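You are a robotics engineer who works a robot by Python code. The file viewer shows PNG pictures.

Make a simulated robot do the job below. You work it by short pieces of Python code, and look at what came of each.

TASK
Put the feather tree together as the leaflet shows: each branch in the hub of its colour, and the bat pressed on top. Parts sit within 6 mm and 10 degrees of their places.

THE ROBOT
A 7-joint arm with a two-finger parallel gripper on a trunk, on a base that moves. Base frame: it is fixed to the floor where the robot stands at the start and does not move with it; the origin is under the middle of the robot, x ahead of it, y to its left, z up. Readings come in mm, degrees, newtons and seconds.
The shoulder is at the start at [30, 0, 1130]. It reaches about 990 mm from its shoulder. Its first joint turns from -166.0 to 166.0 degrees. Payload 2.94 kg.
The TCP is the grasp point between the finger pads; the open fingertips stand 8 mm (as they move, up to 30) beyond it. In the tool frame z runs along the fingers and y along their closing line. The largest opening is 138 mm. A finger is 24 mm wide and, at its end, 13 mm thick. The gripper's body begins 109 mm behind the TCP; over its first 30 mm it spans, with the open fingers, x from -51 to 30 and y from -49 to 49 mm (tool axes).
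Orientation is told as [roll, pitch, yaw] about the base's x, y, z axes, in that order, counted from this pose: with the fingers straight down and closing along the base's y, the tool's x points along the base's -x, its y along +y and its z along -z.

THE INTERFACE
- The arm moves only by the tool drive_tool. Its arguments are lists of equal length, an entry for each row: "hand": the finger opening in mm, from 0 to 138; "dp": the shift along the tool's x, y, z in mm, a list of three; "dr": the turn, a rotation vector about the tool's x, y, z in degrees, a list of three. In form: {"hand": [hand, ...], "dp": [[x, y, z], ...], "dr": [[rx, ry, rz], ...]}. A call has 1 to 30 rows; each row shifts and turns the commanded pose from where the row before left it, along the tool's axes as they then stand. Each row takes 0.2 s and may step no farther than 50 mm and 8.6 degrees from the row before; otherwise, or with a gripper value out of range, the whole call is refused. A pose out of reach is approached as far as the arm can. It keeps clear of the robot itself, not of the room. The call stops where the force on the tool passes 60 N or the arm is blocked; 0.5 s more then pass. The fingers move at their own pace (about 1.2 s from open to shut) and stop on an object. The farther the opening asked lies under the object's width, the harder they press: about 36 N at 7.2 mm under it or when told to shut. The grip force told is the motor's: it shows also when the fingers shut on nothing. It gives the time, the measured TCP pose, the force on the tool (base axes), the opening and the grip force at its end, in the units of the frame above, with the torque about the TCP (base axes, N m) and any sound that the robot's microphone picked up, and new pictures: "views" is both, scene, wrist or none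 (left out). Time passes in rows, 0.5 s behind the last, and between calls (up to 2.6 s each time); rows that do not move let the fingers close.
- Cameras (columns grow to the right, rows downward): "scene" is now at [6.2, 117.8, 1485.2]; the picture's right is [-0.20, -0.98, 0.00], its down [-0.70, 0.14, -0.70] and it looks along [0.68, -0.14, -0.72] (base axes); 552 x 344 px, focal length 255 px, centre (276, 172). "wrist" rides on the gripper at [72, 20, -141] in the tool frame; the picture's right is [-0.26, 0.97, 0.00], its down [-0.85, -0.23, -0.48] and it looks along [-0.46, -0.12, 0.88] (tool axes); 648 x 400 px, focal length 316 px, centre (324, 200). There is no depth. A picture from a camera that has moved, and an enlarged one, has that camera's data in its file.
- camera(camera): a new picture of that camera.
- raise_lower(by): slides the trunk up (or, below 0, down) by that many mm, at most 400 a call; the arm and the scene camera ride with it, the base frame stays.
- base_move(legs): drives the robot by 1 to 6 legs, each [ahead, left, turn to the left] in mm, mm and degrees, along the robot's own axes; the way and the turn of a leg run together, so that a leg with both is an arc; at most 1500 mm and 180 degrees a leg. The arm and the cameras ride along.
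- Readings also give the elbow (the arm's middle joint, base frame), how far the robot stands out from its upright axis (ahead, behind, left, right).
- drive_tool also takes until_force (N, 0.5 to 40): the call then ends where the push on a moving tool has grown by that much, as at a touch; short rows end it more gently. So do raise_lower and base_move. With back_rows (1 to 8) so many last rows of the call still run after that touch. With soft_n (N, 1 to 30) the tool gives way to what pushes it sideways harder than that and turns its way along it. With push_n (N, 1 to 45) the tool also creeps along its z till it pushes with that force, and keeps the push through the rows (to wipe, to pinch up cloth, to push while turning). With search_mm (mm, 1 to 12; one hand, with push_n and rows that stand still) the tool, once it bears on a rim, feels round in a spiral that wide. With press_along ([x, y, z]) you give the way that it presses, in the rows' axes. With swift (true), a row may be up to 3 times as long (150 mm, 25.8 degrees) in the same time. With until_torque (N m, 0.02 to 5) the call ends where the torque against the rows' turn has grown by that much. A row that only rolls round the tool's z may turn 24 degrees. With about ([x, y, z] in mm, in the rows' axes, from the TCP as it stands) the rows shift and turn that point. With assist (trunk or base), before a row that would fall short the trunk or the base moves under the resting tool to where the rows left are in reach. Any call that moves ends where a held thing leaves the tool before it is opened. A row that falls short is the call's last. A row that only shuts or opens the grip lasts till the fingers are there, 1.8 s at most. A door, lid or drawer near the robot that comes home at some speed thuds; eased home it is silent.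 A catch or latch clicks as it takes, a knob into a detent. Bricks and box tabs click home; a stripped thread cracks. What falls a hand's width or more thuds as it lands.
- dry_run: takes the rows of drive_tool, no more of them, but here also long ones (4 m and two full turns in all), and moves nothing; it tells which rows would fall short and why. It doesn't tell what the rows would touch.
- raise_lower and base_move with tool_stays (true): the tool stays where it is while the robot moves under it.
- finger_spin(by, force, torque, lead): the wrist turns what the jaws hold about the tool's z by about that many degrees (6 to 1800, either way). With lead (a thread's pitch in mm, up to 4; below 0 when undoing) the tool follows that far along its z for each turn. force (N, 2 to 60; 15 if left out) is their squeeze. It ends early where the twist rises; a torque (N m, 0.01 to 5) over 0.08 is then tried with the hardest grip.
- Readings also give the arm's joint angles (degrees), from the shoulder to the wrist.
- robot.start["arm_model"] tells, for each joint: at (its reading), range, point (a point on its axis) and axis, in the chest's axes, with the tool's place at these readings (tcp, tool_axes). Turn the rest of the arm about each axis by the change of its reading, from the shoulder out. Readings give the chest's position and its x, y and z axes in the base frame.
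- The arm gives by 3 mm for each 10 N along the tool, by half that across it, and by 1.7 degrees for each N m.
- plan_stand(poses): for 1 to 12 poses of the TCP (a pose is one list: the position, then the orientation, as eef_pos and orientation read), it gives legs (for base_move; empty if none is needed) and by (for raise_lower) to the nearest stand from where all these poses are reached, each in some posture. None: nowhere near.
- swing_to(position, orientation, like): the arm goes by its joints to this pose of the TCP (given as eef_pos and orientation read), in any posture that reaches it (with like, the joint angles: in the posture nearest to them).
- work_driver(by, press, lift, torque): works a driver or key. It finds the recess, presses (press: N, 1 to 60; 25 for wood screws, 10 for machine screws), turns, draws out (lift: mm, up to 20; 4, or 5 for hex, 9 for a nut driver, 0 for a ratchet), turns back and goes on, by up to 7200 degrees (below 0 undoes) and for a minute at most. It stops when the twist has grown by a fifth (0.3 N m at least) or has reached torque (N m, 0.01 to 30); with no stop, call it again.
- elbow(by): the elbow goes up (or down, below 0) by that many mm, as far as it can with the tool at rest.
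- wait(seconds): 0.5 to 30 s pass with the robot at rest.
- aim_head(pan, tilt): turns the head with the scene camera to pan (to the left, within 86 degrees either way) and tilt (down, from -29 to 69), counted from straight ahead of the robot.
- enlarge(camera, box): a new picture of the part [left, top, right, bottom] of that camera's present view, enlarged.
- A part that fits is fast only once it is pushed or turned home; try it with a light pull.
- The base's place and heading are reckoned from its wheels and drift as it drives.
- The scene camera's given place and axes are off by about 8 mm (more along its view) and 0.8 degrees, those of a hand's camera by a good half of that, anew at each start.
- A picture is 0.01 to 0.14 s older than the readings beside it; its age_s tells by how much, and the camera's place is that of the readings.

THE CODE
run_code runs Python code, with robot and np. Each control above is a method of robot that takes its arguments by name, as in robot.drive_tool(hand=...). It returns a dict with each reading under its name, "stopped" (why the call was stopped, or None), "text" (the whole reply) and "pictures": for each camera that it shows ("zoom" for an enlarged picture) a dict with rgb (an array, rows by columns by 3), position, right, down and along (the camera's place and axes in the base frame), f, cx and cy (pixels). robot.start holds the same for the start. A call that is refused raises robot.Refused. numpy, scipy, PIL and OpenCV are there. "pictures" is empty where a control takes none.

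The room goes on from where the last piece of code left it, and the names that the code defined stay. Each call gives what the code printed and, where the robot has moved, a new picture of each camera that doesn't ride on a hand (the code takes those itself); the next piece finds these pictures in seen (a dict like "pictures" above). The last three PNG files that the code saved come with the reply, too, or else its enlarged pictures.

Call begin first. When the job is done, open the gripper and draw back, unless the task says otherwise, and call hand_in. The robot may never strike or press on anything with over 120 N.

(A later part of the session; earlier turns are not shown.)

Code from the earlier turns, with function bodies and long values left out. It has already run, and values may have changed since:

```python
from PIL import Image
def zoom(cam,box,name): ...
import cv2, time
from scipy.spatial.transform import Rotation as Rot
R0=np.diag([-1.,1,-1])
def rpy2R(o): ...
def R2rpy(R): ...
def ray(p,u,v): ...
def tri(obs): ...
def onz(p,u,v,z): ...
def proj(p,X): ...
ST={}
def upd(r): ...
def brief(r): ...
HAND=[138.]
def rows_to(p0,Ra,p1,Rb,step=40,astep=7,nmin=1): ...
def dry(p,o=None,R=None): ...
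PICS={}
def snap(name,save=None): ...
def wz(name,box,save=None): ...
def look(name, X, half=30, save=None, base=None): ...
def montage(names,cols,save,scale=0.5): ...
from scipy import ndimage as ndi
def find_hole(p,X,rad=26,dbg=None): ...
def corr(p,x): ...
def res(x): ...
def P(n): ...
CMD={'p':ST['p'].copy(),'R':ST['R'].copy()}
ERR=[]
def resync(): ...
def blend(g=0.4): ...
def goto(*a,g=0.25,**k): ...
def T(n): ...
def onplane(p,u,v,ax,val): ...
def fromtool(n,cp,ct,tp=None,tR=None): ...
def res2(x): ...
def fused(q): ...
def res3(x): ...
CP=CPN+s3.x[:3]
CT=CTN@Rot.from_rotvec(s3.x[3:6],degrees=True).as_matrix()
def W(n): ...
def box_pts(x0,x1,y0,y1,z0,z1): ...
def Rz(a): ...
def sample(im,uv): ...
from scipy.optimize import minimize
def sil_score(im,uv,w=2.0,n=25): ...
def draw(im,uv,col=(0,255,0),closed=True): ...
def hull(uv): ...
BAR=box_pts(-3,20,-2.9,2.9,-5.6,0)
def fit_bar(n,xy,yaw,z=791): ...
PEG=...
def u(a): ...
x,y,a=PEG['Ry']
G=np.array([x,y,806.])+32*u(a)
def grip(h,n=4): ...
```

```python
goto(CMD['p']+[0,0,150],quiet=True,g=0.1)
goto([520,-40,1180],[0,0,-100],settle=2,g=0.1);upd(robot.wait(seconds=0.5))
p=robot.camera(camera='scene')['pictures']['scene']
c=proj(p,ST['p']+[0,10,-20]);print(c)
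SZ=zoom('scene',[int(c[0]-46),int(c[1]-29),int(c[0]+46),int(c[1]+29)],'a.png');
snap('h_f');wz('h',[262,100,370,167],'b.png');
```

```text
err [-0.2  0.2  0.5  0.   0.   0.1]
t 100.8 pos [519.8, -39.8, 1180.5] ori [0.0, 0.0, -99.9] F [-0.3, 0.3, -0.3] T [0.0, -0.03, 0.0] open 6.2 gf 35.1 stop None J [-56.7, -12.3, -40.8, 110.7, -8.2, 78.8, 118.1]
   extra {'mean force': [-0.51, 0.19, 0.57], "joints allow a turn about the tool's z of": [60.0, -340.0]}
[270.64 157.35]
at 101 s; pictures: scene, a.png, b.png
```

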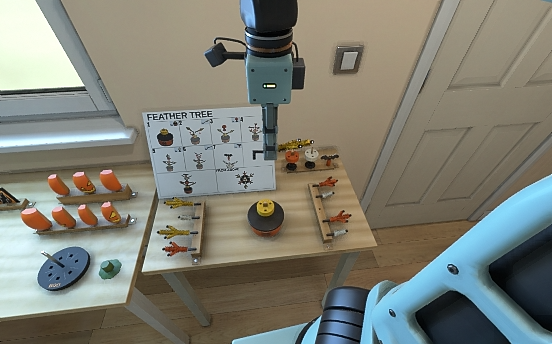

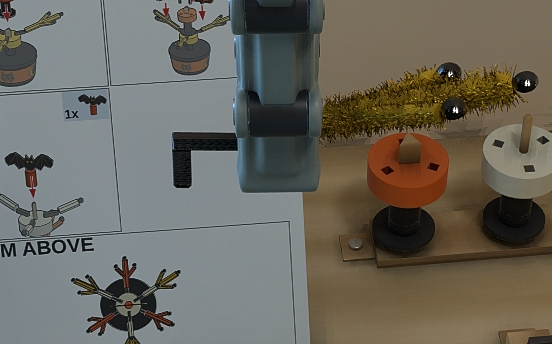

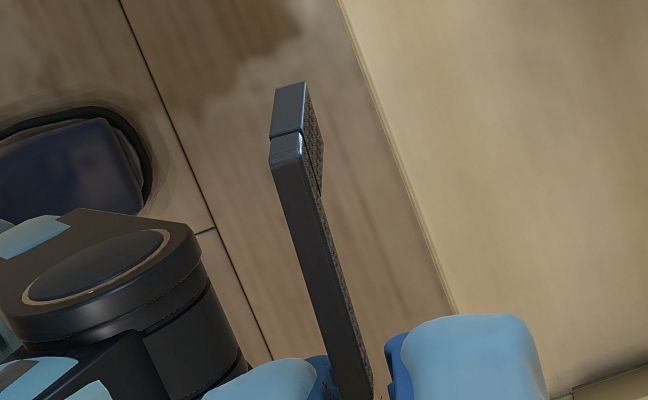

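```python
t=T('h')
for nm,uv,zs in [('heel top',(285,161),(14,15)),('joint',(286,134.5),(20,21)),('tip',(290,85),(34,35,36,37,38))]:
    print(nm,[onplane(t,*uv,2,z) for z in zs])
q=dict(SZ);R=CMD['R'];q['position']=R.T@(SZ['position']-CMD['p'])
for k in ('right','down','along'):q[k]=R.T@SZ[k]
print(q['position'])
for nm,uv,yy in [('fL',(238,170),16),('fR',(318,170),16),('ftip',(278,192),14),('heel',(173,139),1.5),('peg tip back',(174,187),1.5),('peg tip front',(191,187),1.5),('bar bottom',(191,151),1.5),('bar bottom',(236,151),1.5),('bead',(526,82),0)]:
    print(nm,onplane(q,*uv,1,yy*np.sign(q['position'][1])))
Image.fromarray(cv2.resize(np.clip(SZ['rgb'][115:205,160:330].astype(float)*2,0,255).astype(np.uint8),None,fx=5,fy=5,interpolation=cv2.INTER_CUBIC)).save('a.png')
Image.fromarray(cv2.resize(np.clip(PICS['h']['rgb'][70:190,230:370].astype(float)*2,0,255).astype(np.uint8),None,fx=5,fy=5,interpolation=cv2.INTER_CUBIC)).save('b.png')
```

```text
heel top [array([33.44, -0.19, 14.  ]), array([33.18, -0.3 , 15.  ])]
joint [array([34.  , -0.17, 20.  ]), array([33.75, -0.28, 21.  ])]
tip [array([34.73, -0.11, 34.  ]), array([34.51, -0.21, 35.  ]), array([34.29, -0.31, 36.  ]), array([34.07, -0.41, 37.  ]), array([33.85, -0.52, 38.  ])]
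[   7.06 -355.8  -304.55]
fL [ 22.5  -16.     4.66]
fR [ -1.79 -16.     5.11]
ftip [ 10.54 -14.    15.91]
heel [42.83 -1.5   4.52]
peg tip back [43.85 -1.5  24.81]
peg tip front [38.43 -1.5  24.91]
bar bottom [37.55 -1.5   9.58]
bar bottom [23.51 -1.5   9.83]
bead [-65.01   0.   -15.07]
at 101 s; pictures: a.png, b.png
```

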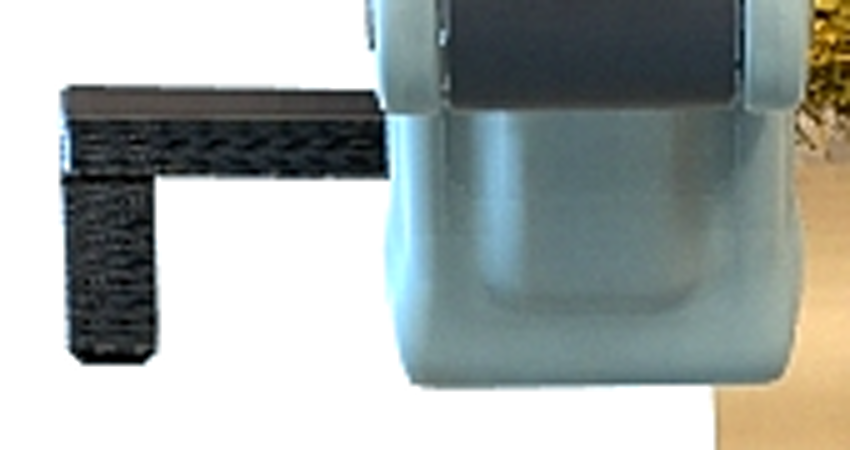

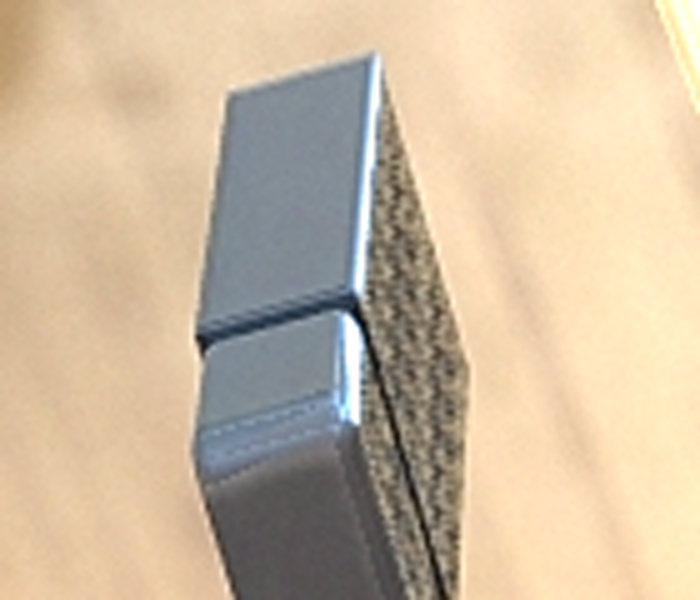

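```python
def Ry(a): return Rot.from_euler('y',a,degrees=True).as_matrix()
def Rx(a): return Rot.from_euler('x',a,degrees=True).as_matrix()
SQ=np.array([[-1,-1,0],[1,-1,0],[1,1,0],[-1,1,0.]])
def hub_holes(x,z,s=6.7,r=17.0):
    return [(SQ*s/2+[r,0,0])@Rz(x[2]+120*k).T+[x[0],x[1],z] for k in range(3)]
def fit_hub(p,x0,z,freez=False,ch=0,search=3,which=(0,1,2),s=6.7):
    g=np.log(p['rgb'][:,:,ch].astype(float)+25)
    def sc(x,im,w):
        hs=hub_holes(x,x[3] if freez else z,s)
        return sum(sil_score(im,proj(p,hs[k]),w,12) for k in which)
    x=np.array(list(x0[:3])+([z] if freez else []),float);n=len(x)
    im=ndi.gaussian_filter(g,4)
    best=max(((sc(x+np.r_[dx,dy,np.zeros(n-2)],im,5),dx,dy) for dx in np.arange(-search,search+.1,.75) for dy in np.arange(-search,search+.1,.75)))
    x[:2]+=best[1:]
    for sg,w in ((2.5,3),(1.0,1.5)):
        im=ndi.gaussian_filter(g,sg)
        x=minimize(lambda x:-sc(x,im,w),x,method='Nelder-Mead',options={'initial_simplex':x+np.vstack([np.zeros(n),np.diag([.3,.3,1,1][:n])])}).x
    o=p['rgb'].copy()
    for h in hub_holes(x,x[3] if freez else z,s): draw(o,proj(p,h))
    return x,o
for n in ('c1','c5','c6','c13'):
    print(n,[fit_hub(W(n),[613.1,-38.4,-69],865.3,s=s_,freez=True)[0] for s_ in (6.4,6.7,7.0)])
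HUBY=np.array([613.1,-38.4,-69.1]);ZY=865.3
TIP=np.array([31.8,-0.1,35.4]);TILT=2.2
def tool_for(tipw,phi):
    R=Rz(phi)@R0@Ry(-TILT);return np.asarray(tipw,float)-R@TIP,R
def C(n): return fromtool(n,CP,CT,PICS[n]['cp'],PICS[n]['cR'])
def view(name,X,half=34,save=None):
    upd(robot.wait(seconds=0.5))
    b=snap(name+'_f');b['cp']=CMD['p'].copy();b['cR']=CMD['R'].copy()
    p=look(name,X,half,save,base=C(name+'_f'));p['cp']=CMD['p'].copy();p['cR']=CMD['R'].copy();return p
phi=-69.1;hole=np.r_[HUBY[:2],ZY]+17*u(phi)
p_,R_=tool_for(hole+[0,0,60],phi);goto(p_,R=R_,quiet=True,g=0.1)
p_,R_=tool_for(hole+[0,0,10],phi);goto(p_,R=R_,step=15,settle=2,g=0.1)
view('i',np.r_[HUBY[:2],ZY]+4*u(phi),half=44)
x,o=fit_hub(C('i'),HUBY,ZY);print(x,fit_hub(C('i'),HUBY,ZY,freez=True)[0],fit_hub(W('i'),HUBY,ZY)[0])
Image.fromarray(o).save('a.png');Image.fromarray(PICS['i_f']['rgb']).save('b.png')
```

```text
c1 [array([613.74, -38.38, -69.22, 865.09]), array([614.13, -38.44, -69.17, 864.15]), array([614.76, -38.43, -69.3 , 862.82])]
c5 [array([613.15, -38.3 , -69.36, 865.39]), array([613.46, -38.09, -69.3 , 864.5 ]), array([613.99, -37.72, -69.28, 863.03])]
c6 [array([612.84, -38.21, -69.21, 864.88]), array([612.92, -37.87, -69.22, 864.05]), array([613.12, -37.42, -69.13, 863.17])]
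c13 [array([612.74, -38.16, -69.3 , 865.51]), array([612.64, -38.49, -69.38, 864.58]), array([612.5 , -39.15, -69.71, 862.76])]
   err [-1.01  1.86  0.21 -0.19 -0.07 -0.1 ]
t 104.3 pos [629.1, -80.8, 912.1] ori [0.0, -2.4, -69.2] F [0.1, 0.0, 0.0] T [-0.01, 0.01, -0.02] open 6.2 gf 35.0 stop None J [-34.2, 31.7, -38.8, 115.9, 26.5, 40.7, 48.6]
   extra {'mean force': [0.43, -0.36, -0.45], "joints allow a turn about the tool's z of": [150.0, -300.0]}
[612.39 -38.47 -69.45] [612.36 -38.62 -69.39 864.22] [612.11 -37.33 -69.45]
at 105 s; pictures: scene, a.png, b.png
```

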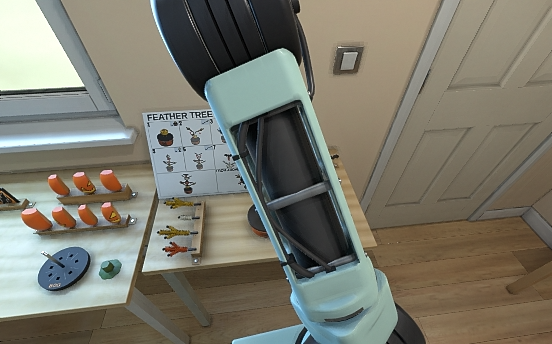

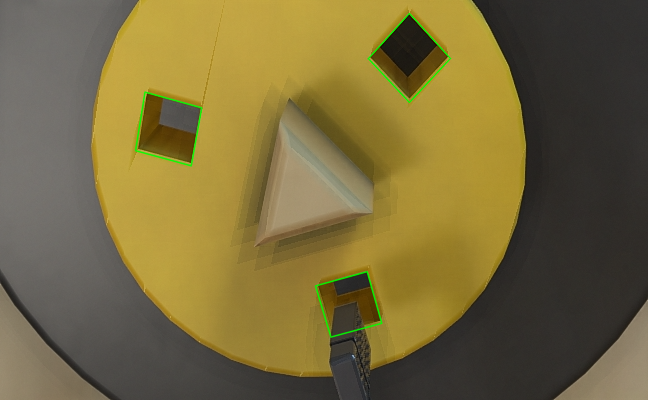

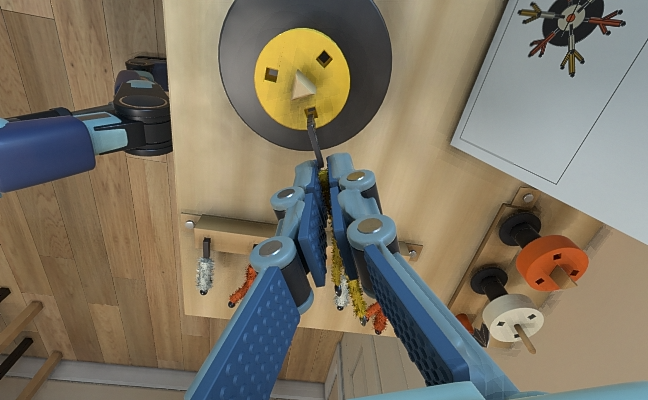

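```python
def goto(p=None,o=None,R=None,hand=None,step=40,astep=7,quiet=False,settle=0,g=0.1,**kw):
    p=CMD['p'].copy() if p is None else np.array(p,float)
    if R is None: R=CMD['R'].copy() if o is None else rpy2R(o)
    if hand is not None: HAND[0]=float(hand)
    dp,dr=rows_to(CMD['p'],CMD['R'],p,R,step,astep)
    dp+=[[0,0,0]]*settle;dr+=[[0,0,0]]*settle
    for i in range(0,len(dp),30):
        r=upd(robot.drive_tool(hand=[HAND[0]]*len(dp[i:i+30]),dp=dp[i:i+30],dr=dr[i:i+30],**kw))
        if r['stopped']: break
    if r['stopped'] or 'push_n' in kw or 'soft_n' in kw: resync()
    else:
        CMD['p']=p;CMD['R']=R
        e=np.r_[ST['p']-p,Rot.from_matrix(ST['R']@R.T).as_rotvec(degrees=True)];ERR.append(e)
        if np.linalg.norm(e[:3])>4 or np.linalg.norm(e[3:])>1.2: print('   BIG err',e)
        blend(g)
    if not quiet or r['stopped']: brief(r)
    return r
def brief(r):
    print('t',r['time'],'pos',r['eef_pos'],'ori',r['orientation'],'F',r.get('mean force',r['contact_force']),'T',r['wrist_torque'],'open',r['opening'],'gf',r['gripper_force'],'stop',r['stopped'])
    ex={k:v for k,v in r.items() if k not in ('time','eef_pos','orientation','contact_force','wrist_torque','opening','gripper_force','stopped','joint angles','text','pictures','elbow','trunk travel left (down, up)','robot x, y, heading','stands out','chest position','chest axes','head pan, tilt','mean force',"joints allow a turn about the tool's z of")}
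    if ex: print('   extra',ex)
_hh=hub_holes
def hub_holes(x,z,s=6.4,r=16.95): return _hh(x,z,s,r)
def hole_of(x,phi,z):
    ph=x[2]+120*np.round((phi-x[2])/120)
    return np.r_[x[:2],z]+16.95*u(ph),ph
hole,ph=hole_of(x,phi,ZY)
p_,R_=tool_for(hole+[0,0,2.5],ph);goto(p_,R=R_,step=5,settle=2,g=0)
view('i',np.r_[HUBY[:2],ZY]+4*u(phi),half=44)
x,o=fit_hub(C('i'),x,ZY,s=6.4);print(x,fit_hub(C('i'),x,ZY,freez=True,s=6.4)[0])
print('tip',CMD['p']+CMD['R']@TIP,'hole',hole_of(x,phi,ZY))
Image.fromarray(o).save('a.png')
```

```text
t 105.7 pos [628.3, -83.1, 904.9] ori [-0.1, -2.6, -69.1] F [0.01, 0.01, -0.28] T [0.01, -0.02, 0.0] open 6.2 gf 34.8 stop None
[612.88 -38.72 -69.61] [612.88 -38.74 -69.61 865.18]
tip [618.34 -54.34 867.8 ] hole (array([618.79, -54.61, 865.3 ]), np.float64(-69.61044520909755))
at 106 s; pictures: scene, a.png
```

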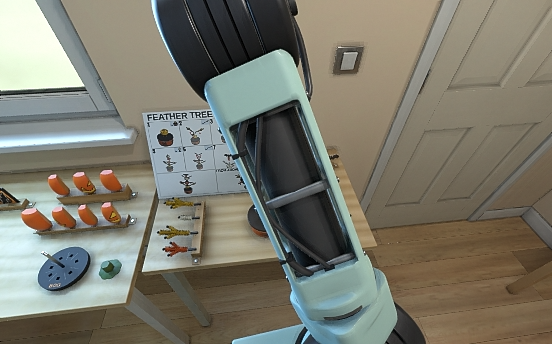

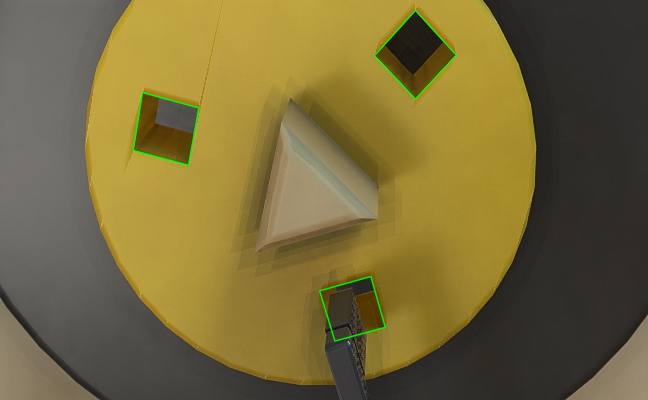

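```python
hole,ph=hole_of(x,phi,ZY)
p_,R_=tool_for(hole+[0,0,2.0],ph);goto(p_,R=R_,settle=2,g=0,quiet=True)
p_,R_=tool_for(hole+[0,0,-5],ph);r=goto(p_,R=R_,step=1,g=0,until_force=4)
view('i',np.r_[HUBY[:2],ZY]+12*u(phi),half=34,save='a.png');brief(ST['r'])
```

```text
t 108.8 pos [629.4, -82.1, 896.4] ori [-0.1, -2.2, -69.6] F [-0.3, 2.9, -0.1] T [0.07, 0.03, 0.01] open 6.2 gf 34.1 stop None
t 109.3 pos [629.4, -82.1, 896.3] ori [0.1, -2.3, -69.6] F [-0.64, 2.45, 0.75] T [0.1, 0.03, -0.02] open 6.2 gf 34.5 stop None
at 109 s; pictures: scene, a.png
```

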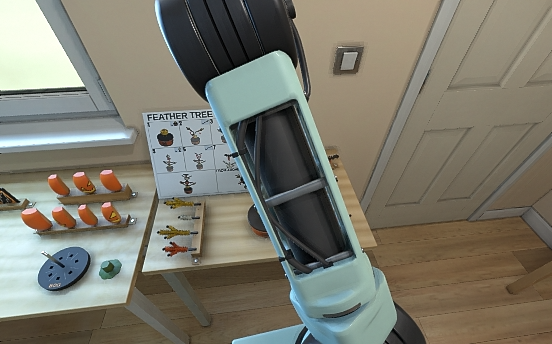

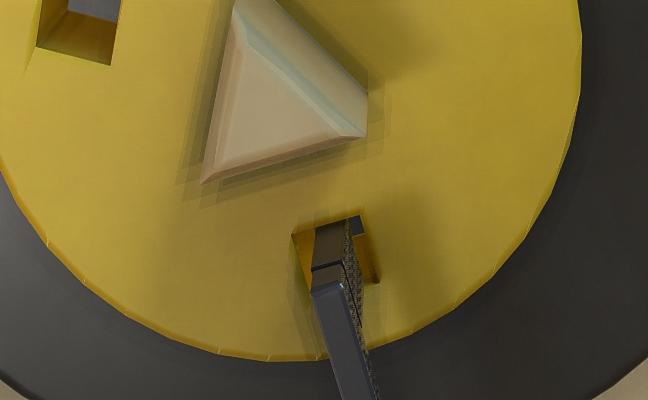

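```python
def meanF(): 
    r=upd(robot.wait(seconds=0.5));return np.array(r['mean force'])
def descend(total,step=2.5,fz=4,verbose=True,k=0.18):
    # go down in steps, yielding sideways to the measured force; ends at fz
    done=0;F=meanF()
    while done<total-1e-6:
        s_=min(step,total-done) if F[2]<1.5 else min(0.8,total-done)
        lat=np.array([F[0],F[1],0.]);n=np.linalg.norm(lat)
        d=lat*k+(lat/n*0.1) if n>0.8 else np.zeros(3)
        r=goto(CMD['p']+d+[0,0,-s_],step=1.3,settle=3,g=0,quiet=True);done+=s_
        F=np.array(r['mean force'])
        if verbose: print('  z %.1f'%CMD['p'][2],'F',F,'T',r['wrist_torque'],r.get('sound',''))
        if F[2]>fz or r['stopped']: break
    return F
F=descend(12.5)
print('tip z',(CMD['p']+CMD['R']@TIP)[2]-ZY)
view('i',np.r_[HUBY[:2],ZY]+12*u(phi),half=34,save='a.png');
```

```text
z 894.4 F [-0.12  0.84  0.22] T [0.05, 0.0, -0.03] 
  z 891.9 F [ 0.    0.31 -0.45] T [0.01, 0.01, -0.02] 
  z 889.4 F [ 0.11 -0.17 -0.42] T [-0.01, -0.01, 0.01] 
  z 886.9 F [ 0.25 -0.55 -0.07] T [-0.03, 0.0, 0.02] 
  z 884.4 F [ 0.04 -0.14 -0.33] T [0.01, 0.02, 0.0] 
tip z -17.5
at 116 s; pictures: scene, a.png
```

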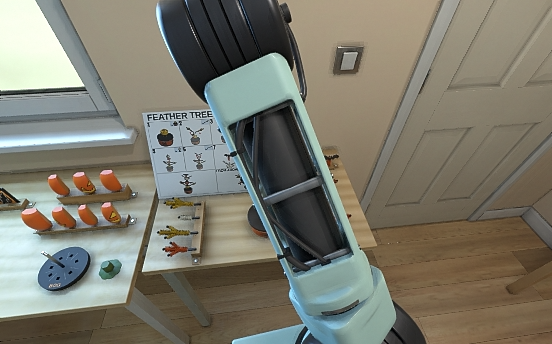

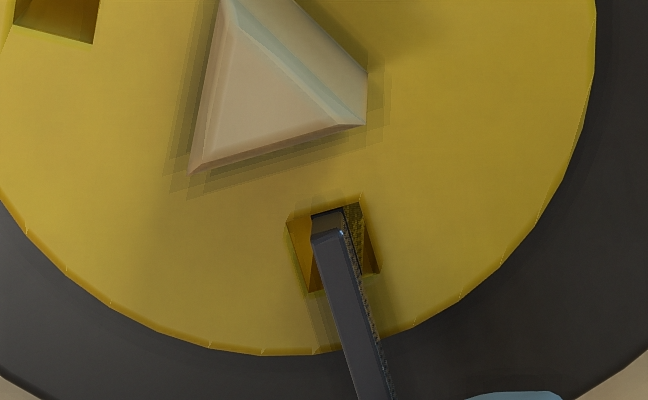

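```python
wz('h2',[262,100,370,167],'a.png')
montage(['h','h2'],2,'a.png',1)
montage(['h_f','i_f'],2,'b.png',1)
x2,o=fit_hub(C('i'),x,ZY,freez=True,s=6.4);print(x2)
```

```text
[612.25 -37.54 -69.34 865.  ]
at 116 s; pictures: a.png, b.png
```

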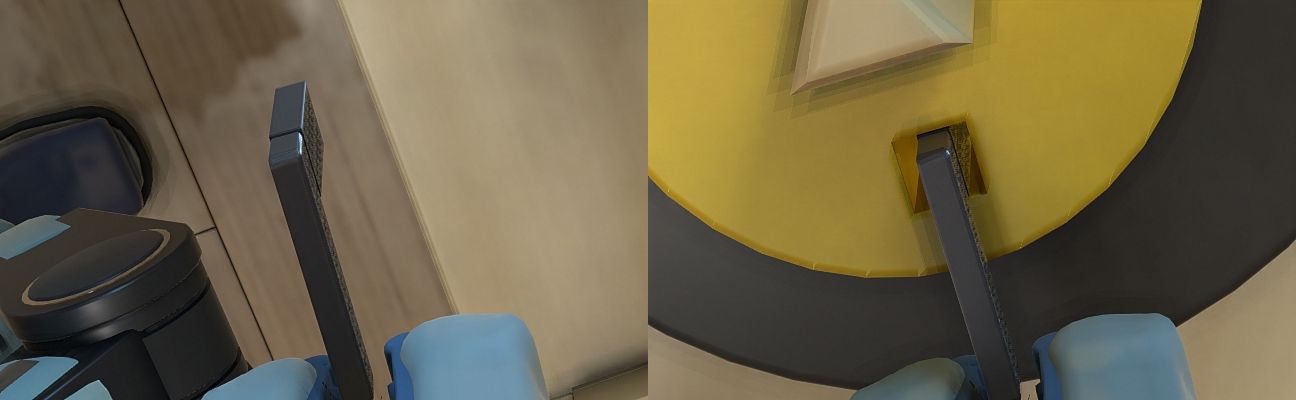

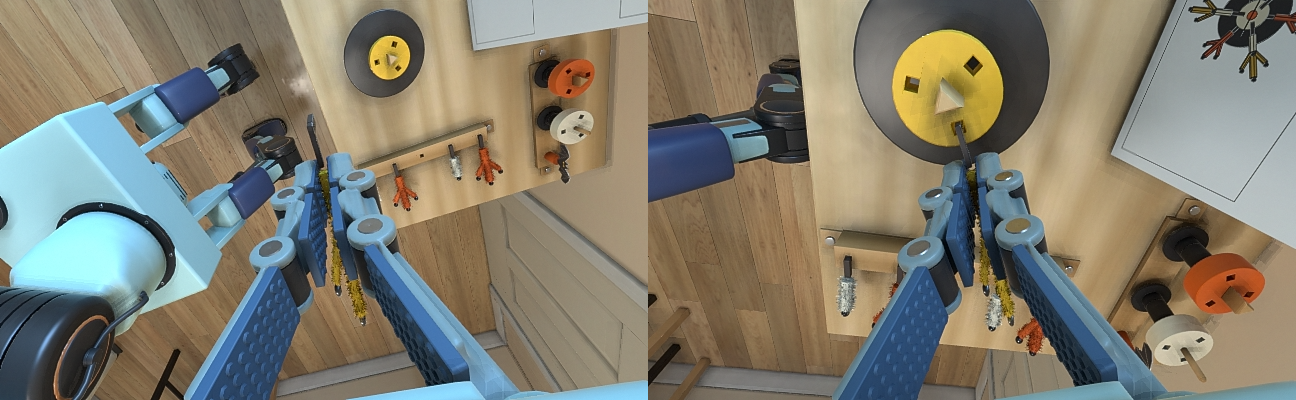

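```python
print(ST['p'],CMD['p'])
F=descend(5,step=1,fz=3)
print('tip z',(CMD['p']+CMD['R']@TIP)[2]-ZY,ST['p'])
wz('h2',[262,100,370,167],'a.png');
```

```text
[630.4 -84.  885.1] [629.32 -82.28 884.39]
  z 883.4 F [ 0.01 -0.53  2.44] T [0.08, 0.04, 0.03] 
  z 882.6 F [0.01 1.65 5.1 ] T [0.15, 0.02, -0.05] 
tip z -19.299999999999955 [630.4 -84.2 884.9]
at 118 s; pictures: scene, a.png
```

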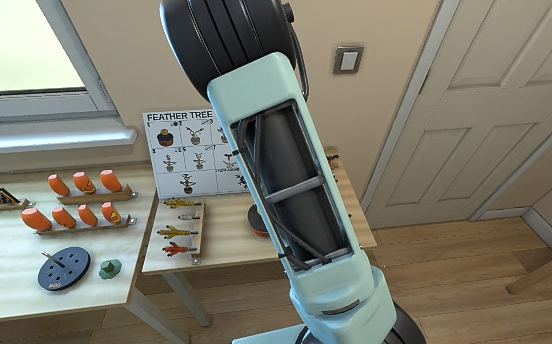

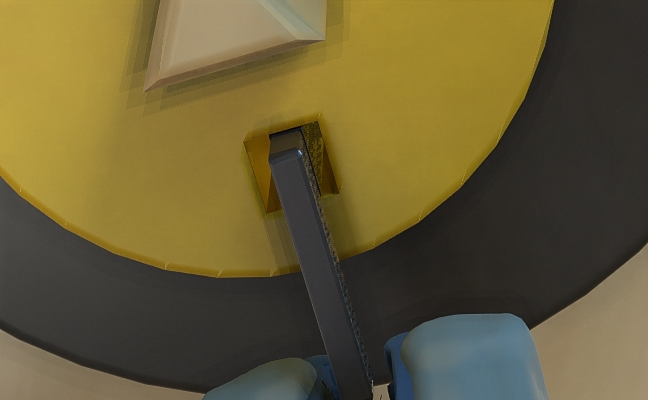

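```python
goto(CMD['p']+[0,0,1.2],settle=1,g=0,quiet=True)
grip(26,4)
goto(CMD['p']+[0,0,45],step=12,quiet=True)
view('j',np.r_[HUBY[:2],ZY]+15*u(phi),half=55,save='a.png');
Image.fromarray(PICS['j_f']['rgb']).save('b.png')
```

```text
t 120.0 pos [628.4, -82.4, 883.3] ori [0.2, -2.2, -69.7] F [-0.04, -0.02, 0.38] T [-0.01, -0.03, 0.0] open 26.3 gf 0.1 stop None
at 122 s; pictures: scene, a.png, b.png
```

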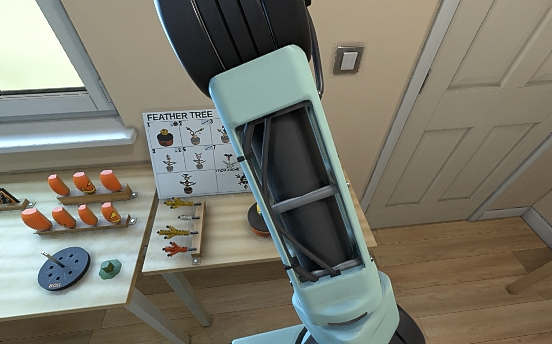

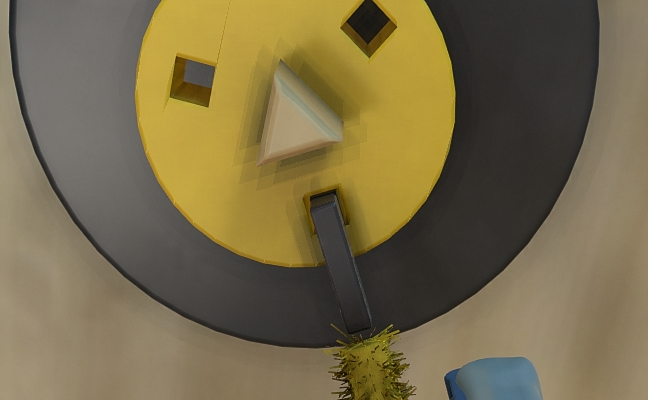

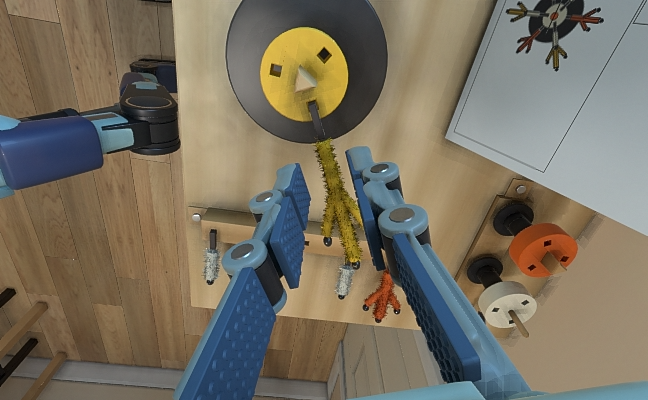

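```python
def transit(p,R,zsafe,hand=None):
    # rise, cross at safe height with the yaw going the allowed way round, then stop above p
    if CMD['p'][2]<zsafe-1: goto([CMD['p'][0],CMD['p'][1],zsafe],quiet=True)
    y0=R2rpy(CMD['R'])[2];y1=R2rpy(R)[2];p0=CMD['p'].copy();p1=np.array([p[0],p[1],zsafe])
    n=int(np.ceil(abs(y1-y0)/100))
    for i in range(1,n):
        r=goto(p0+(p1-p0)*i/n,[0,0,y0+(y1-y0)*i/n],quiet=True,hand=hand)
        if r['stopped']: raise RuntimeError('stopped')
    r=goto(p1,R=R,quiet=True,hand=hand,settle=1)
    if r['stopped']: raise RuntimeError('stopped')
def hover(key,d,zsafe):
    x,y,a=PEG[key];G=np.array([x,y,806.])+d*u(a)
    transit(G,rpy2R([0,0,a]),zsafe,hand=28)
    goto(G+[0,0,60],[0,0,a],quiet=True)
    goto(G+[0,0,18],[0,0,a],step=15,settle=2,quiet=True)
    p=view('g',np.array([x,y,790])+10*u(a),half=36);t=C('g')
    im=p['rgb'].copy()
    draw(im,hull(proj(t,BAR@Rz(a).T+[x,y,791])))
    Image.fromarray(im).save('a.png');Image.fromarray(PICS['g_f']['rgb']).save('b.png')
    brief(ST['r']);print(ST['r']['joint angles'])
    return G,a
G,a=hover('Ly2',32,990)
```

```text
t 131.2 pos [719.9, 203.8, 822.0] ori [0.2, 0.2, 85.6] F [-0.08, 0.2, 0.19] T [0.03, 0.0, 0.03] open 27.9 gf 0.0 stop None
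[-30.7, 56.3, -2.9, 75.5, 3.2, 48.6, -58.5]
at 131 s; pictures: scene, a.png, b.png
```

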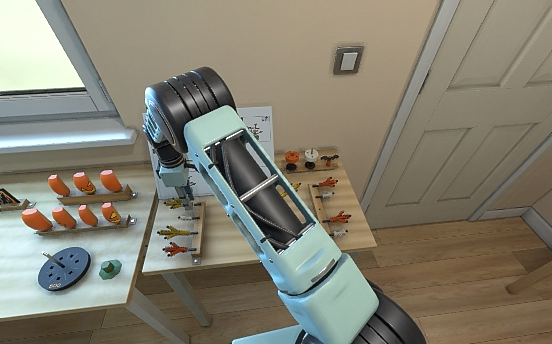

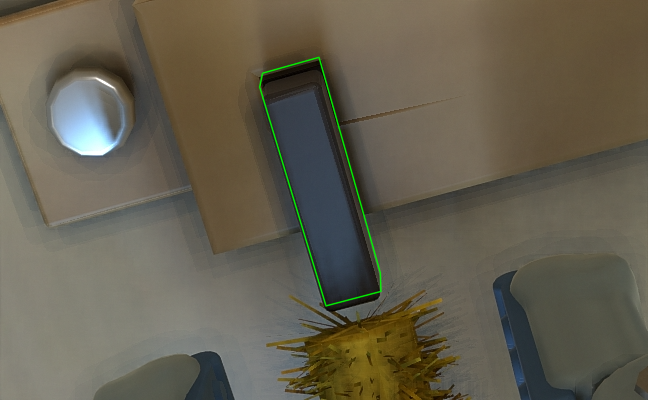

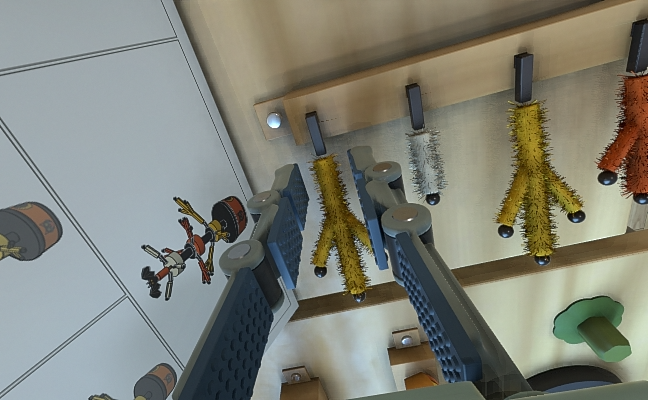

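```python
def take(G,a):
    goto(G,[0,0,a],step=8,settle=1,quiet=True)
    grip(15,2);r=grip(1.5,5)
    F=np.array(r['mean force'])
    if np.hypot(F[0],F[1])>1.5: goto(CMD['p']+np.r_[F[:2]*0.18,0],settle=3,g=0)
    for dz in (3,6,8,16):
        r=goto(CMD['p']+[0,0,dz],step=3,settle=2,g=0.05,quiet=True);print('  lift',r['mean force'],r['opening'])
        if np.linalg.norm(r['mean force'])>8: print('HIGH FORCE');return
    goto(CMD['p']+[0,0,40],quiet=True,settle=1)
    snap('k_f');wz('k',[262,100,370,167])
    montage(['h','k'],2,'a.png',1);Image.fromarray(PICS['k_f']['rgb']).save('b.png')
take(G,a)
```

```text
t 132.9 pos [720.6, 201.3, 806.0] ori [-0.3, 0.1, 85.5] F [-0.16, -0.04, 0.28] T [0.01, -0.01, 0.0] open 15.2 gf 0.1 stop None
t 134.5 pos [720.7, 201.2, 806.0] ori [0.2, 0.3, 85.6] F [0.13, 0.42, 0.23] T [-0.01, 0.0, 0.0] open 5.9 gf 34.9 stop None
  lift [-0.28, 0.54, -0.27] 5.9
  lift [0.2, -0.23, -0.25] 5.9
  lift [0.0, -0.06, -0.1] 5.9
  lift [-0.1, -0.07, 0.06] 5.9
at 140 s; pictures: scene, a.png, b.png
```

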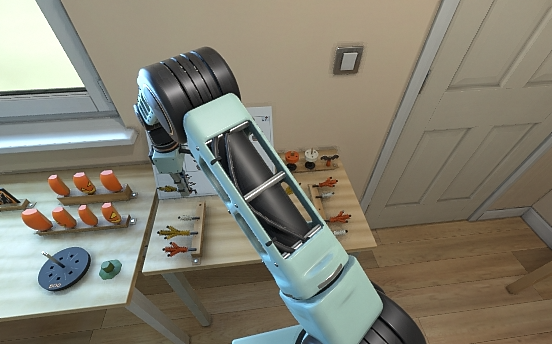

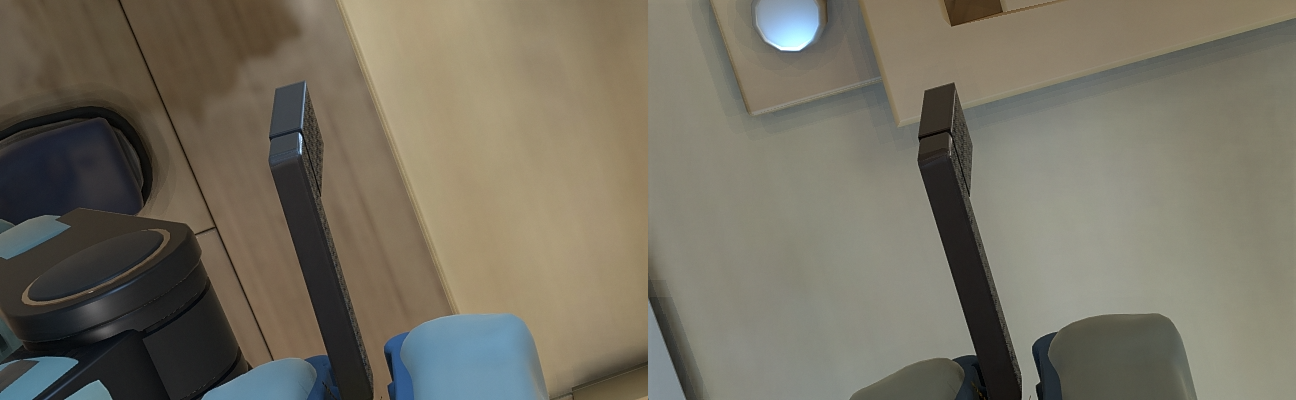

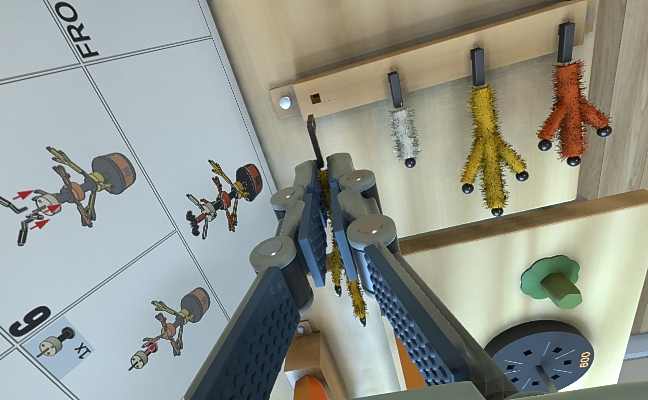

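```python
def set_tip(uv,z=33.5):
    global TIP
    X=onplane(T('k'),*uv,2,z);TIP=np.array([X[0]-2.8,X[1]+0.05,z]);print('TIP',TIP)
def align(hub,zh,phi,zsafe,which=(0,1,2),ch=0):
    hole,ph=hole_of(hub,phi,zh)
    p_,R_=tool_for(hole+[0,0,45],ph);transit(p_,R_,zsafe)
    goto(p_,R=R_,quiet=True)
    x=np.array(hub,float)
    for hgt in (10,3):
        hole,ph=hole_of(x,phi,zh)
        p_,R_=tool_for(hole+[0,0,hgt],ph);r=goto(p_,R=R_,step=10,settle=2,g=0,quiet=True)
        view('i',np.r_[x[:2],zh]+3*u(phi),half=46)
        x,o=fit_hub(C('i'),x,zh,s=6.4,which=which,ch=ch)
        print(hgt,'hub',x,fit_hub(C('i'),x,zh,freez=True,s=6.4,which=which,ch=ch,search=0)[0],'off',hole_of(x,phi,zh)[0]-(CMD['p']+CMD['R']@TIP),ST['r']['mean force'])
    Image.fromarray(o).save('a.png');Image.fromarray(PICS['i_f']['rgb']).save('b.png');print(ST['r']['joint angles'])
    return x
set_tip((291,87))
phi=50.9;x=align(HUBY,ZY,phi,1000)
```

```text
TIP [31.85  0.03 33.5 ]
10 hub [613.32 -38.6  -69.11] [613.2  -38.7  -69.13 866.2 ] off [  0.22  -0.2  -10.  ] [-0.01, 0.22, -0.21]
3 hub [613.5  -37.91 -69.09] [613.45 -37.97 -69.16 865.85] off [ 0.17  0.69 -3.  ] [0.18, -0.27, -0.23]
[-19.6, 29.5, -11.6, 112.9, 12.0, 37.0, -50.6]
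at 147 s; pictures: scene, a.png, b.png
```

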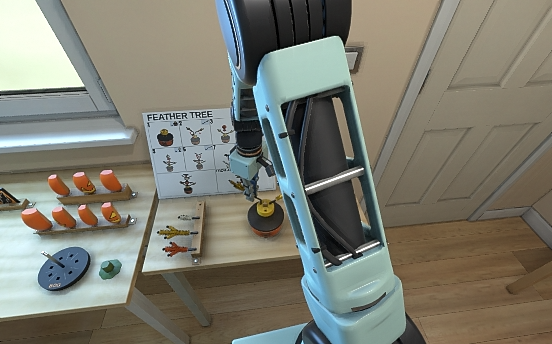

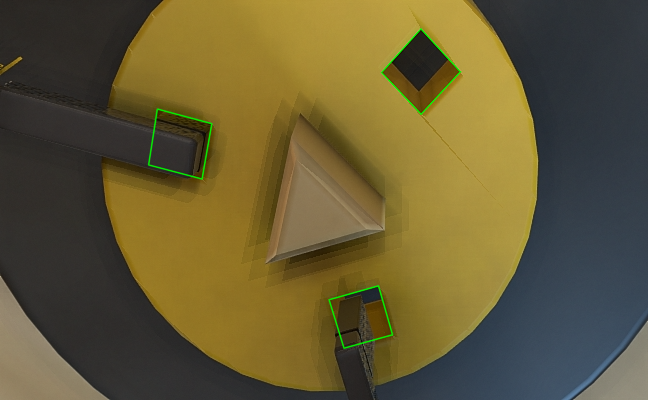

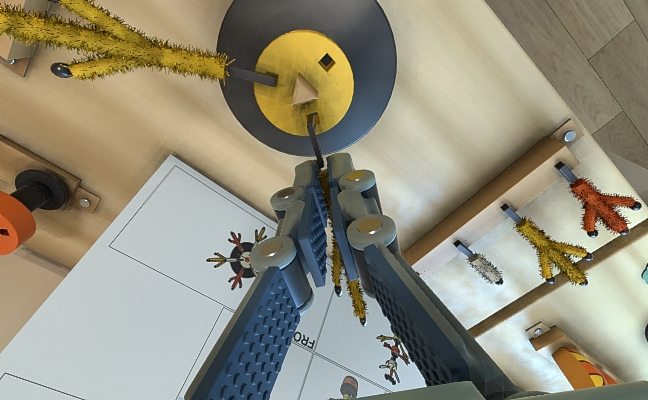

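```python
def insert(x,zh,phi):
    hole,ph=hole_of(x,phi,zh)
    p_,R_=tool_for(hole+[0,0,2.0],ph);goto(p_,R=R_,settle=2,g=0,quiet=True)
    F=descend(15,step=2,fz=4)
    d=(CMD['p']+CMD['R']@TIP)[2]-zh
    if F[2]<=4:
        F=descend(6,step=1,fz=3.5)
    d=(CMD['p']+CMD['R']@TIP)[2]-zh;print('tip depth',d)
    wz('k2',[262,100,370,167]);montage(['k','k2'],2,'a.png',1)
    return d
def release(x,zh,phi,op=26):
    goto(CMD['p']+[0,0,1.0],settle=1,g=0,quiet=True)
    grip(op,4)
    goto(CMD['p']+[0,0,45],step=12,quiet=True)
    view('j',np.r_[x[:2],zh]+8*u(phi),half=55,save='b.png');
    Image.fromarray(PICS['j_f']['rgb']).save('c.png')
d=insert(x,ZY,phi)
if d<-15: release(x,ZY,phi)
```

```text
z 900.0 F [-0.24 -0.25 -0.17] T [-0.02, 0.02, 0.0] 
  z 898.0 F [-1.08 -1.96  0.75] T [-0.07, 0.07, 0.0] 
  z 896.0 F [-0.08 -1.03  0.43] T [-0.05, -0.01, -0.01] 
  z 894.0 F [-0.13  0.28 -0.09] T [0.01, -0.02, 0.01] 
  z 892.0 F [-0.25 -0.06 -0.08] T [-0.01, -0.02, 0.0] 
  z 890.0 F [-0.88 -0.21 -0.07] T [0.01, 0.0, -0.01] 
  z 888.0 F [-0.03 -0.4  -0.21] T [-0.01, 0.0, -0.01] 
  z 887.0 F [-0.37 -0.23 -0.08] T [0.02, -0.05, -0.02] 
  z 886.0 F [-0.15 -0.23  0.02] T [0.0, 0.01, 0.0] 
  z 885.0 F [0.24 0.23 1.75] T [-0.07, 0.02, 0.0] 
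  z 884.2 F [0.1  0.04 2.6 ] T [-0.07, 0.04, 0.01] 
  z 883.4 F [0.03 0.17 5.42] T [-0.12, 0.08, 0.01] 
tip depth -16.59999999999991
t 162.1 pos [642.7, -2.3, 884.6] ori [-0.1, -2.2, 50.8] F [0.14, 0.02, 0.27] T [0.0, -0.03, -0.02] open 26.0 gf 0.1 stop None
at 164 s; pictures: scene, a.png, b.png, c.png
```

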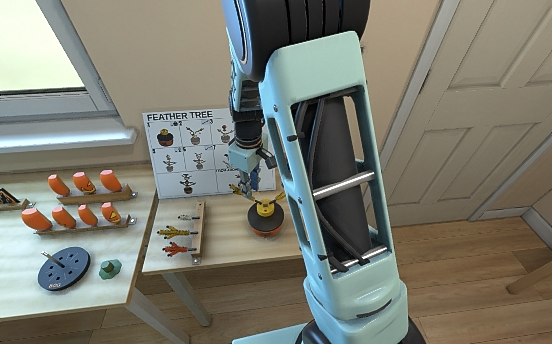

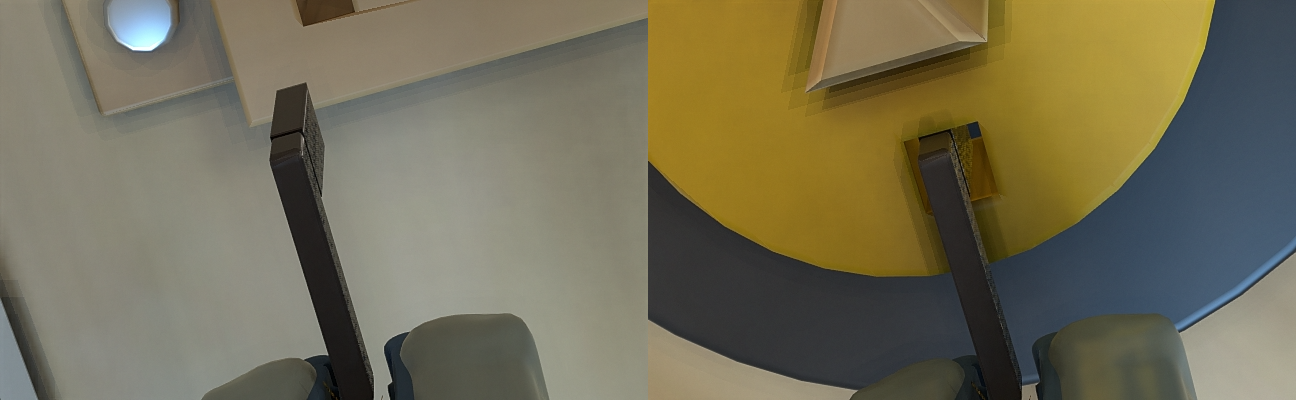

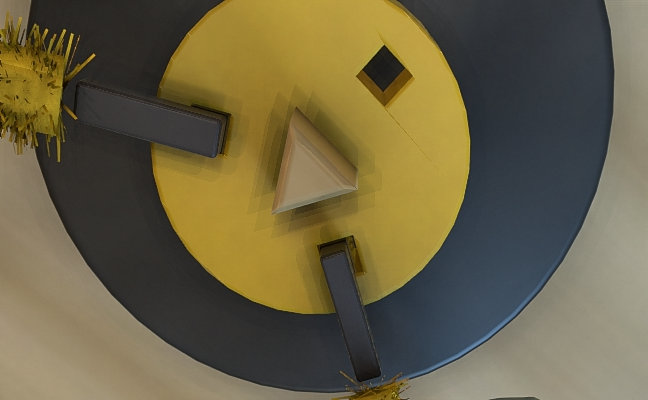

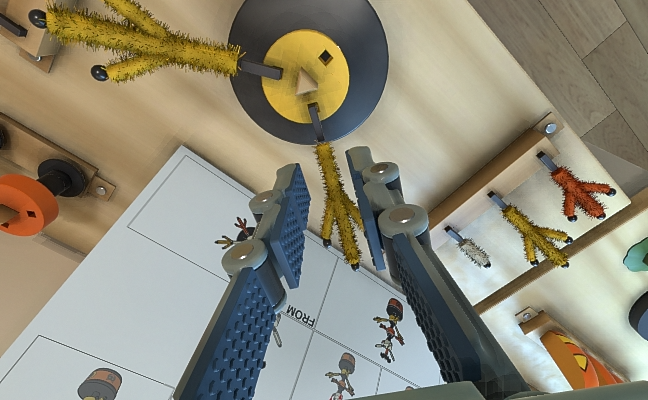

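```python
G,a=hover('Ly1',32,990)
```

```text
t 169.3 pos [611.0, 212.8, 824.4] ori [0.0, -0.3, 85.3] F [0.42, -0.1, 0.2] T [0.0, 0.01, 0.02] open 27.8 gf 0.1 stop None
[-37.5, 45.2, -2.4, 98.8, 3.2, 35.9, -51.9]
at 169 s; pictures: scene, a.png, b.png
```

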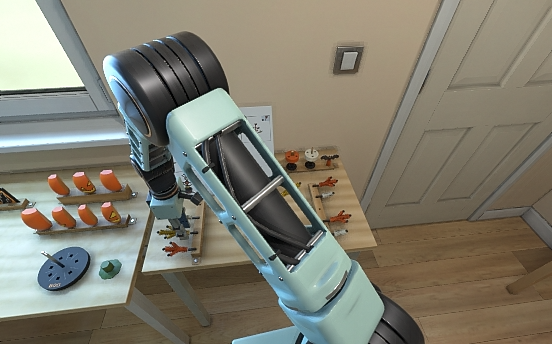

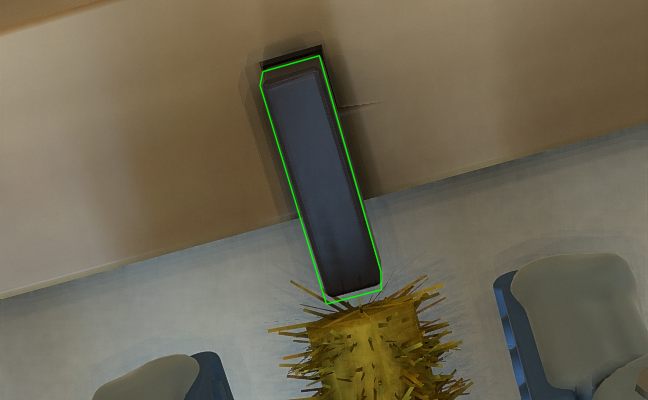

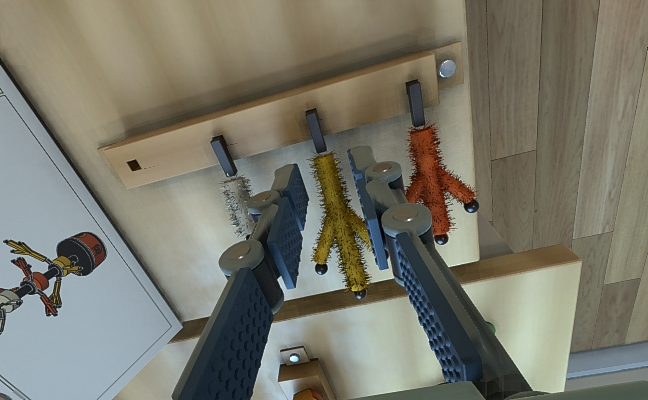

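```python
take(G,a)
goto([611,211,1000],quiet=True)
def dry(p,o=None,R=None):
    if R is None: R=rpy2R(o)
    dp,dr=rows_to(CMD['p'],CMD['R'],np.array(p,float),R,40,7)
    r=robot.dry_run(hand=[HAND[0]]*len(dp),dp=dp,dr=dr);print(r['text']);return r
dry([565,-31,900],[0,-2,171]);
```

```text
t 171.2 pos [611.3, 211.8, 804.8] ori [0.0, -0.3, 85.3] F [0.21, -0.13, 0.27] T [0.0, 0.04, 0.0] open 15.4 gf 0.0 stop None
t 172.8 pos [611.3, 211.8, 804.7] ori [0.0, -0.3, 85.3] F [-0.03, -0.14, 0.03] T [-0.01, 0.02, -0.02] open 5.9 gf 34.8 stop None
  lift [0.01, -0.28, -0.35] 5.9
  lift [-0.06, 2.59, -0.83] 5.9
  lift [-0.16, 0.0, -0.46] 5.9
  lift [0.29, 0.36, 0.22] 5.9
every row is in reach
at 179 s; pictures: scene, a.png, b.png
```

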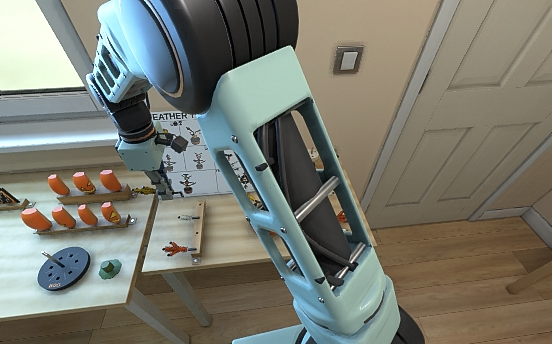

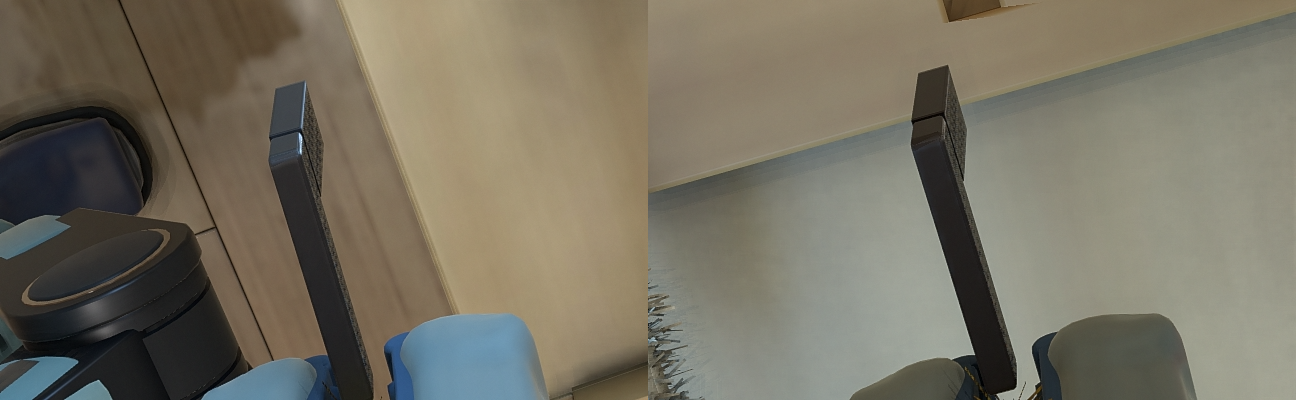

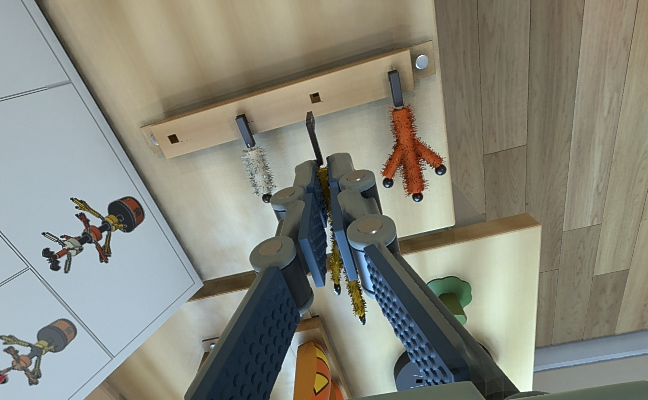

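```python
set_tip((285,69))
phi=170.9;x=align(HUBY,ZY,phi,1000)
```

```text
TIP [33.51 -0.03 33.5 ]
10 hub [613.   -38.5  -69.53] [613.34 -38.69 -69.63 867.2 ] off [ -0.08   0.02 -10.  ] [-0.11, -0.61, -0.17]
3 hub [612.9  -38.66 -69.47] [613.13 -38.77 -69.59 866.65] off [-0.11 -0.18 -3.  ] [-0.15, 0.07, -0.15]
[-4.4, 21.9, 4.3, 125.4, -1.1, 34.8, -161.1]
at 186 s; pictures: scene, a.png, b.png
```

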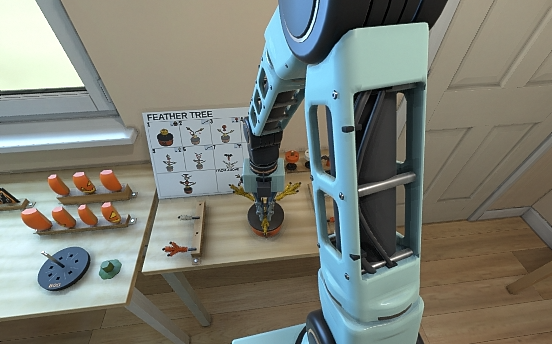

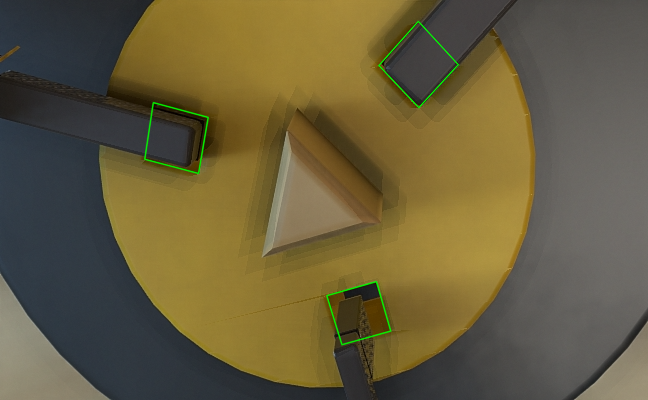

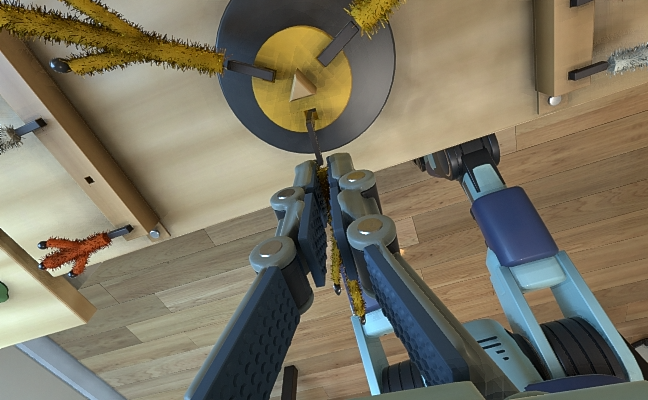

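```python
d=insert(x,ZY,phi)
if d<-15: release(x,ZY,phi)
```

```text
z 900.1 F [ 0.12  0.17 -0.23] T [0.04, -0.01, -0.02] 
  z 898.1 F [ 0.05  0.14 -0.39] T [0.03, 0.0, -0.02] 
  z 896.1 F [-0.05 -0.3   0.  ] T [0.01, -0.03, 0.02] 
  z 894.1 F [-0.16  0.06 -0.5 ] T [0.02, 0.05, 0.03] 
  z 892.1 F [ 0.19 -0.07 -0.55] T [0.04, 0.0, 0.02] 
  z 890.1 F [ 0.31 -0.37 -0.17] T [0.01, -0.04, 0.03] 
  z 888.1 F [-0.3   0.02  0.05] T [-0.01, 0.0, 0.01] 
  z 887.1 F [ 0.33 -0.09 -0.09] T [0.0, 0.01, 0.0] 
  z 886.1 F [ 0.    0.18 -0.33] T [0.0, -0.01, -0.01] 
  z 885.1 F [ 0.03 -0.24 -0.41] T [-0.01, 0.02, -0.01] 
  z 884.1 F [ 0.07  0.18 -0.09] T [-0.02, -0.03, 0.01] 
  z 883.1 F [0.01 0.16 1.8 ] T [-0.04, -0.05, 0.02] 
  z 882.3 F [-0.76  0.22  2.49] T [0.0, -0.07, 0.04] 
  z 881.5 F [-0.84  0.26  5.1 ] T [-0.05, -0.1, 0.02] 
tip depth -18.59999999999991
t 204.8 pos [564.9, -30.3, 884.6] ori [-0.2, -1.9, 170.7] F [0.14, -0.09, 0.23] T [0.02, -0.04, -0.03] open 25.8 gf 0.0 stop None
at 207 s; pictures: scene, a.png, b.png, c.png
```

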